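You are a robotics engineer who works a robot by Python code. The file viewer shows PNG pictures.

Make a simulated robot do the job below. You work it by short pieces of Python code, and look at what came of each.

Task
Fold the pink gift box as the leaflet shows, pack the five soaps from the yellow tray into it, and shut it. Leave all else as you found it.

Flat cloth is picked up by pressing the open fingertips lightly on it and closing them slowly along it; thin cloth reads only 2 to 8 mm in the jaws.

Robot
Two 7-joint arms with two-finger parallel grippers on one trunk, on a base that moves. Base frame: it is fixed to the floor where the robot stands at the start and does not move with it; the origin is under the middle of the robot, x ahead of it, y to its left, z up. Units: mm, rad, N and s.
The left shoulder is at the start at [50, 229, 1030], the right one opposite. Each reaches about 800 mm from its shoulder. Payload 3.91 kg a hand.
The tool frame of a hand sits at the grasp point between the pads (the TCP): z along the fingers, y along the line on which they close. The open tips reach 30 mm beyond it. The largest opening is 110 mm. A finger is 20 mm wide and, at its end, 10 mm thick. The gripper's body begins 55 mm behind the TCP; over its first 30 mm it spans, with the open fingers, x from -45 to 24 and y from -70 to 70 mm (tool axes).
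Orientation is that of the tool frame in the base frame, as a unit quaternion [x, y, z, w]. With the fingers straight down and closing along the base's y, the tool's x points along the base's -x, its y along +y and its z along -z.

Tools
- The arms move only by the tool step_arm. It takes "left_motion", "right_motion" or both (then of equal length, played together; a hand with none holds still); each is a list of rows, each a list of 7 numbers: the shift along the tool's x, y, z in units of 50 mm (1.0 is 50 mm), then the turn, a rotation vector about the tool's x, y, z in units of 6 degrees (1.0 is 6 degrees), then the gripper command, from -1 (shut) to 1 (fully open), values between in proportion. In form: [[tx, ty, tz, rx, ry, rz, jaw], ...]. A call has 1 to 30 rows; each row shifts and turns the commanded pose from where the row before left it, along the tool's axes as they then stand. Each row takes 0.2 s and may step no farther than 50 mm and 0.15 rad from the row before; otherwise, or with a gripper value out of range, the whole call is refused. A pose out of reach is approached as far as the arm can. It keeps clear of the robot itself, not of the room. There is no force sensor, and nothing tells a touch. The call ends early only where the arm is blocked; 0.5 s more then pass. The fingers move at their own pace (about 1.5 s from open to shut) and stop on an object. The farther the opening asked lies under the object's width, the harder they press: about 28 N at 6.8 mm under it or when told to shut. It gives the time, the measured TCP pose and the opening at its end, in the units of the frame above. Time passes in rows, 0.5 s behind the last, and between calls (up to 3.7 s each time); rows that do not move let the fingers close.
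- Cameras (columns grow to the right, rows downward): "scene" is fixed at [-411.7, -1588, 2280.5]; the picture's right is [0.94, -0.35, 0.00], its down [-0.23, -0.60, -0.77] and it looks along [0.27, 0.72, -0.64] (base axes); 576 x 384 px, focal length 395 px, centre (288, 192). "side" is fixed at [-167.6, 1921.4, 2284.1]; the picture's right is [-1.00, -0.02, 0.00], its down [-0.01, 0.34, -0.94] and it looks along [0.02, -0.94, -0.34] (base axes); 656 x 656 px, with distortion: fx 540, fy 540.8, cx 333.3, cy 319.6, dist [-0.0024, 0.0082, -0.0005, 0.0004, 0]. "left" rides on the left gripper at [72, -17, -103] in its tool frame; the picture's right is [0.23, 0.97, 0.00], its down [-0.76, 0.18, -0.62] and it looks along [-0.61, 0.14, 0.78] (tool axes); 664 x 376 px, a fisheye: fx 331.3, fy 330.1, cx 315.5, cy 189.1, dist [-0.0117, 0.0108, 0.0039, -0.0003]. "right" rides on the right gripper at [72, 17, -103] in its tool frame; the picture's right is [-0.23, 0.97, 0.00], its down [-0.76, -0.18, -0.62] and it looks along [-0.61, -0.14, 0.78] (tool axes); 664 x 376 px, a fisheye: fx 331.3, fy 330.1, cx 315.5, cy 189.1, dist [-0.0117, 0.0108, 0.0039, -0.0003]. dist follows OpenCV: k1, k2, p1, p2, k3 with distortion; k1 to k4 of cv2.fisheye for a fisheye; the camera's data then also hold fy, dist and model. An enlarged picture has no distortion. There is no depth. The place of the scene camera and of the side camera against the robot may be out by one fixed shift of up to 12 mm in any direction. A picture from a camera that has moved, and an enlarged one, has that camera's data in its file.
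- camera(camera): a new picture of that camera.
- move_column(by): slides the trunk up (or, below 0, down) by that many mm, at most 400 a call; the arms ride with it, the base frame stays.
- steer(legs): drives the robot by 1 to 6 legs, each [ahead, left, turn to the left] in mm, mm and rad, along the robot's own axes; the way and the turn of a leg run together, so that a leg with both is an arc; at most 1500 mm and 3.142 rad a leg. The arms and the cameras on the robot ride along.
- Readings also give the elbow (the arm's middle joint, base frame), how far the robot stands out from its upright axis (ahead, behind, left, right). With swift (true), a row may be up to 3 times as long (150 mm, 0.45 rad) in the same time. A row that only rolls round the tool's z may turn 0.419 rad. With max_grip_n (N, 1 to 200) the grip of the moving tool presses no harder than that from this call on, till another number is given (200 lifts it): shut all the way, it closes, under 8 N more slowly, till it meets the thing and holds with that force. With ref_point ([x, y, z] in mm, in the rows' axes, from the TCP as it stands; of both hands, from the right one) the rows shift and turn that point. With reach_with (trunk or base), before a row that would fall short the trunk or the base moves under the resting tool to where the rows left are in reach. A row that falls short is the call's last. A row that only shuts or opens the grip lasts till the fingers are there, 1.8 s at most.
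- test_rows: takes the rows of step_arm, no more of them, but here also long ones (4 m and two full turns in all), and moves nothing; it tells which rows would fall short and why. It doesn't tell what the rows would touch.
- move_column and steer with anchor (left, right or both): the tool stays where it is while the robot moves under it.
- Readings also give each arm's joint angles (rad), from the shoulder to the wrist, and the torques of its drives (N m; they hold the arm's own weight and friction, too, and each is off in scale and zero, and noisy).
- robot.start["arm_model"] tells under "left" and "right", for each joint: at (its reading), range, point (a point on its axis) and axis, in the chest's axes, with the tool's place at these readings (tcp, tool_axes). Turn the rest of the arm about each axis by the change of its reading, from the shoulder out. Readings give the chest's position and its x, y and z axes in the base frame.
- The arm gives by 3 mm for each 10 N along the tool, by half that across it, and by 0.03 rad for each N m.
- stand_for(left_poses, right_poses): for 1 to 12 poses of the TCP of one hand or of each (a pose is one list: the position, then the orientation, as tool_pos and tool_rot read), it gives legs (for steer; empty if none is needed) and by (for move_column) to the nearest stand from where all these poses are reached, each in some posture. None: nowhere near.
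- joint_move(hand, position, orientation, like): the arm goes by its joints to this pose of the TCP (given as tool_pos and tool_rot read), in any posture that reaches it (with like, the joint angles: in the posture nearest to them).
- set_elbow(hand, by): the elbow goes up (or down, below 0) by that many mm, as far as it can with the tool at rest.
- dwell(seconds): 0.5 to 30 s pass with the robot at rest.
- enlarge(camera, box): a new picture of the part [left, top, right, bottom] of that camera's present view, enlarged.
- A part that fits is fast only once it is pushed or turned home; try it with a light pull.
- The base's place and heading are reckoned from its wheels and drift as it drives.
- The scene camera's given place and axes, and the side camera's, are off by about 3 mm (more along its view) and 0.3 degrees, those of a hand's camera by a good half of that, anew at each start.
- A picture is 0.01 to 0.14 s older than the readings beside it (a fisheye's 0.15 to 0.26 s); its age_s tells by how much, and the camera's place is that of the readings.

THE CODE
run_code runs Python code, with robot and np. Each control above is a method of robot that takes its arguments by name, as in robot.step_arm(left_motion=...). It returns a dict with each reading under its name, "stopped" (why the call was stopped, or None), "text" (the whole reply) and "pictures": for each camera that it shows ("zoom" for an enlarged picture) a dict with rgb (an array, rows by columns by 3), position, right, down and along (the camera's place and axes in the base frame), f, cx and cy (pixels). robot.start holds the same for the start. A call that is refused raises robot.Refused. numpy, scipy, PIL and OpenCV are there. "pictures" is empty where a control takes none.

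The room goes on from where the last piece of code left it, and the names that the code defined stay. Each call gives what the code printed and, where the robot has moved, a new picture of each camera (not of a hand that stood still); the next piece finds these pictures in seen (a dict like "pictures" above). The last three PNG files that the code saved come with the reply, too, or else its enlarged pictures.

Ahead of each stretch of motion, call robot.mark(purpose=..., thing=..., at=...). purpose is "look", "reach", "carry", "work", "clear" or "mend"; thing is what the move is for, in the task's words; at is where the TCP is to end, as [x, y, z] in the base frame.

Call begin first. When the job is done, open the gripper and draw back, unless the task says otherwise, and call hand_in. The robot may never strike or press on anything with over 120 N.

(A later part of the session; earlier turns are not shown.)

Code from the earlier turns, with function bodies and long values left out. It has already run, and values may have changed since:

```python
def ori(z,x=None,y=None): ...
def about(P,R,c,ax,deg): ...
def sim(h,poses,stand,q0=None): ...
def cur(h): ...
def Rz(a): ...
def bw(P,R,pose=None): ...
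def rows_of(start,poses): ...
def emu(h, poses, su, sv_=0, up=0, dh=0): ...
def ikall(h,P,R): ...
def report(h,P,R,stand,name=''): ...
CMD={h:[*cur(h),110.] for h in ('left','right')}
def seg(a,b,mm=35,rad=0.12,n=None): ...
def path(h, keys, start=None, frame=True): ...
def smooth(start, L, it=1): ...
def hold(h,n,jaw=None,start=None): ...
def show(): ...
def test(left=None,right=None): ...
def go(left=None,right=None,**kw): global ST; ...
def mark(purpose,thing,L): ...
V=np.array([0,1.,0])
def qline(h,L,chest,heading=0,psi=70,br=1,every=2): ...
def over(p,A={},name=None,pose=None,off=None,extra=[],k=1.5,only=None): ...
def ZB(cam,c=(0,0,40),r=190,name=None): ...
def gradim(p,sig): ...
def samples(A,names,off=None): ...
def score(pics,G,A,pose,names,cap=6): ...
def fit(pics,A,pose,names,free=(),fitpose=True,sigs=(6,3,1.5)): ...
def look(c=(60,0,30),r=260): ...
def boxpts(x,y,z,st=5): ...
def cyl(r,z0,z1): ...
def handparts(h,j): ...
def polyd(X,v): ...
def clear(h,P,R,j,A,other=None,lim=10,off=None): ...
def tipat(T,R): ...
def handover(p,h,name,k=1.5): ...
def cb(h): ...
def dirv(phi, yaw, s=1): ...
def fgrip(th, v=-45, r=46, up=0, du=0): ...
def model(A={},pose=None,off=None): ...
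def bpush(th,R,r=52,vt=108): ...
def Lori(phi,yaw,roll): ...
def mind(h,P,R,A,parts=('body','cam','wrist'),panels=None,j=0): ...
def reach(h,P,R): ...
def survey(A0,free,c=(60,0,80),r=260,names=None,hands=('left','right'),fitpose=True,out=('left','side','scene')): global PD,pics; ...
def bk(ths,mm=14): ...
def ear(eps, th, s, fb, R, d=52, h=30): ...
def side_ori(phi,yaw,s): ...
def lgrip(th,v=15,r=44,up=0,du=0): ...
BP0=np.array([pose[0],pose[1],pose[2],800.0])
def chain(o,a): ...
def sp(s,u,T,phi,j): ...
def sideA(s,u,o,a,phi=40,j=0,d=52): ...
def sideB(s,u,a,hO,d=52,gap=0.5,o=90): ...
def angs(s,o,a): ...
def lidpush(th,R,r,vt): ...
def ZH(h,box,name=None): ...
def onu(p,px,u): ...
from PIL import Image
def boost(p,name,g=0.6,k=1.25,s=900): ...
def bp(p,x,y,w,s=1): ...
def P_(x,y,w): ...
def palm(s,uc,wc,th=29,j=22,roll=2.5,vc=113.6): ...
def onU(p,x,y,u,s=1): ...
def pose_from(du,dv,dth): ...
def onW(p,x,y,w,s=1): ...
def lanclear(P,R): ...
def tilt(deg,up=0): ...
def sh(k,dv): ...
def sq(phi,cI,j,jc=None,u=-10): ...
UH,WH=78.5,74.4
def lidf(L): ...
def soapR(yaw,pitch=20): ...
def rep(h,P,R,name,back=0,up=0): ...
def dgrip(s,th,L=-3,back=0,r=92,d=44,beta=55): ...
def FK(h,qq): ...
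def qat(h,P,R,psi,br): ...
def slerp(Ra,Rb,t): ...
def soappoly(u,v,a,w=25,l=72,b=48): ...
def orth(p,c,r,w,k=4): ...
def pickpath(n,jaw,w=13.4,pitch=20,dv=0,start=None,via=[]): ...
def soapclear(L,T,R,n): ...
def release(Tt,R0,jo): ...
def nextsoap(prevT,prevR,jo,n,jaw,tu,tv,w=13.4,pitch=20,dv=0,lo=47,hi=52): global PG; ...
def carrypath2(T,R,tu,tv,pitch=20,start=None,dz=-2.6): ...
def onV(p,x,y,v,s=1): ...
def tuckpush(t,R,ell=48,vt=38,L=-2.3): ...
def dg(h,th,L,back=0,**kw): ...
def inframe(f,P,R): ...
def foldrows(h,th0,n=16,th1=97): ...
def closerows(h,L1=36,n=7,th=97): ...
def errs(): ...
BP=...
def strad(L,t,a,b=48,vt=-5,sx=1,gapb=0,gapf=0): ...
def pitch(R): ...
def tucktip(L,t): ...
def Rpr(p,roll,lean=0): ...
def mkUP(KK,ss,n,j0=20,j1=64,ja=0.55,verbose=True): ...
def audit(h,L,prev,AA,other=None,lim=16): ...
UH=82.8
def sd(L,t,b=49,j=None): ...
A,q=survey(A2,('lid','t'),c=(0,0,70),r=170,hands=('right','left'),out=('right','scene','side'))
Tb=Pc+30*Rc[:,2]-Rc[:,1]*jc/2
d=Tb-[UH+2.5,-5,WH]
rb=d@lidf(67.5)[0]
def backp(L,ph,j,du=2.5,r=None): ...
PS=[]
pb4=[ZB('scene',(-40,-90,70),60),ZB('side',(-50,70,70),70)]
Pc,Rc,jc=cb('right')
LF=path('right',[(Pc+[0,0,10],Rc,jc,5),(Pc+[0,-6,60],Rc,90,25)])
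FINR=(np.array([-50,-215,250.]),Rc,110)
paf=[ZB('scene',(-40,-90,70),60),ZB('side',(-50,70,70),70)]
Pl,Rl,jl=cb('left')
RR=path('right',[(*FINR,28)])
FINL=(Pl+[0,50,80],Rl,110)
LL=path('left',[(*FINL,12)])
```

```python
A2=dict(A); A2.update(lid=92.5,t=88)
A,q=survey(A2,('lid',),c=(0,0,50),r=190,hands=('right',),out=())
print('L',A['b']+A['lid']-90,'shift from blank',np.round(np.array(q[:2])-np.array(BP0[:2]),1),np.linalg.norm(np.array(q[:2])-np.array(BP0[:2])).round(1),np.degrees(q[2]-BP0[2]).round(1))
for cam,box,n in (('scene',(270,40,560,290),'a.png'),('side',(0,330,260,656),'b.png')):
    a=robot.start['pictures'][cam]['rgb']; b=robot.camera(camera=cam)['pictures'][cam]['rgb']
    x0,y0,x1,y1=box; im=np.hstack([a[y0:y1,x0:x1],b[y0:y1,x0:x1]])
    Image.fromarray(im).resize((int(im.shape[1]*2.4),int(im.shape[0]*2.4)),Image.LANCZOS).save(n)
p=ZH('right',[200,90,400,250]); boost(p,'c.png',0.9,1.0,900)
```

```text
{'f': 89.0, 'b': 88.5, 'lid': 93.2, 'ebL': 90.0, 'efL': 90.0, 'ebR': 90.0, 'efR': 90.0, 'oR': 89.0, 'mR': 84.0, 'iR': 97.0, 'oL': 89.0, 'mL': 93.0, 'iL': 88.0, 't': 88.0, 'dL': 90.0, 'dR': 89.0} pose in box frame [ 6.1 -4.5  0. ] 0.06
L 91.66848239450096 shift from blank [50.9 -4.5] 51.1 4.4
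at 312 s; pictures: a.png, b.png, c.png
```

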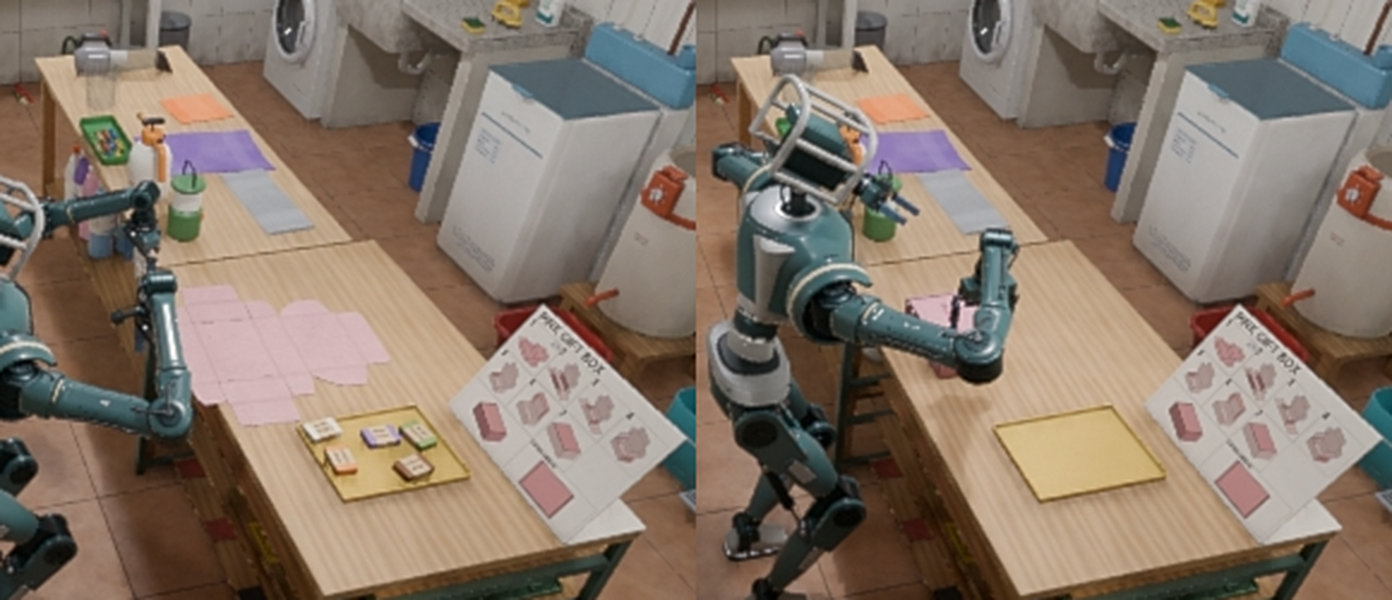

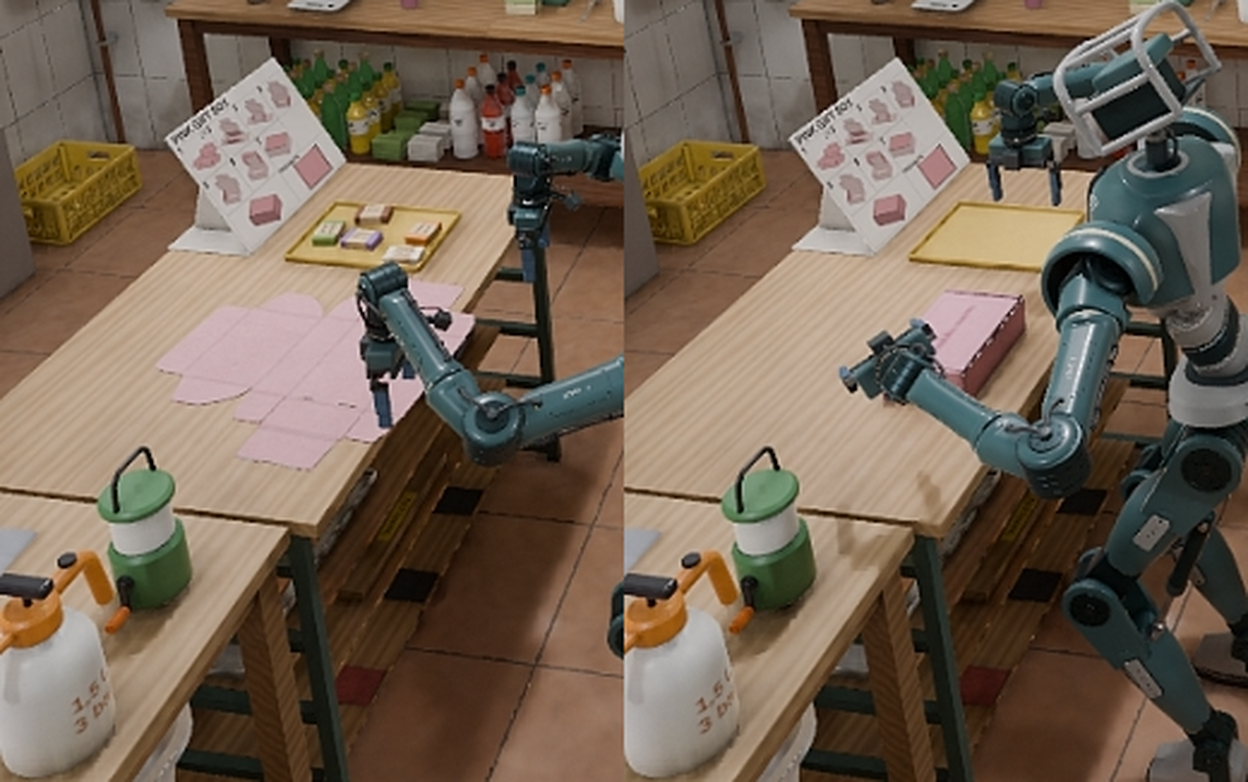

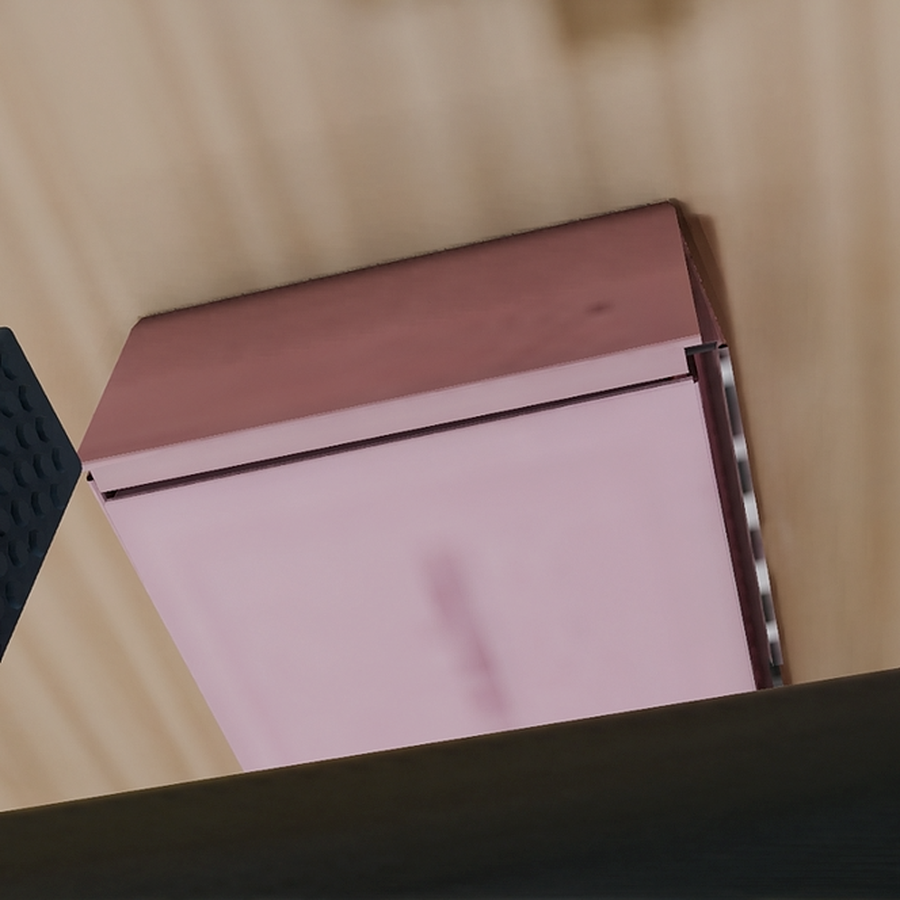

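Request:
hand_in()

```text
Handed in.
```

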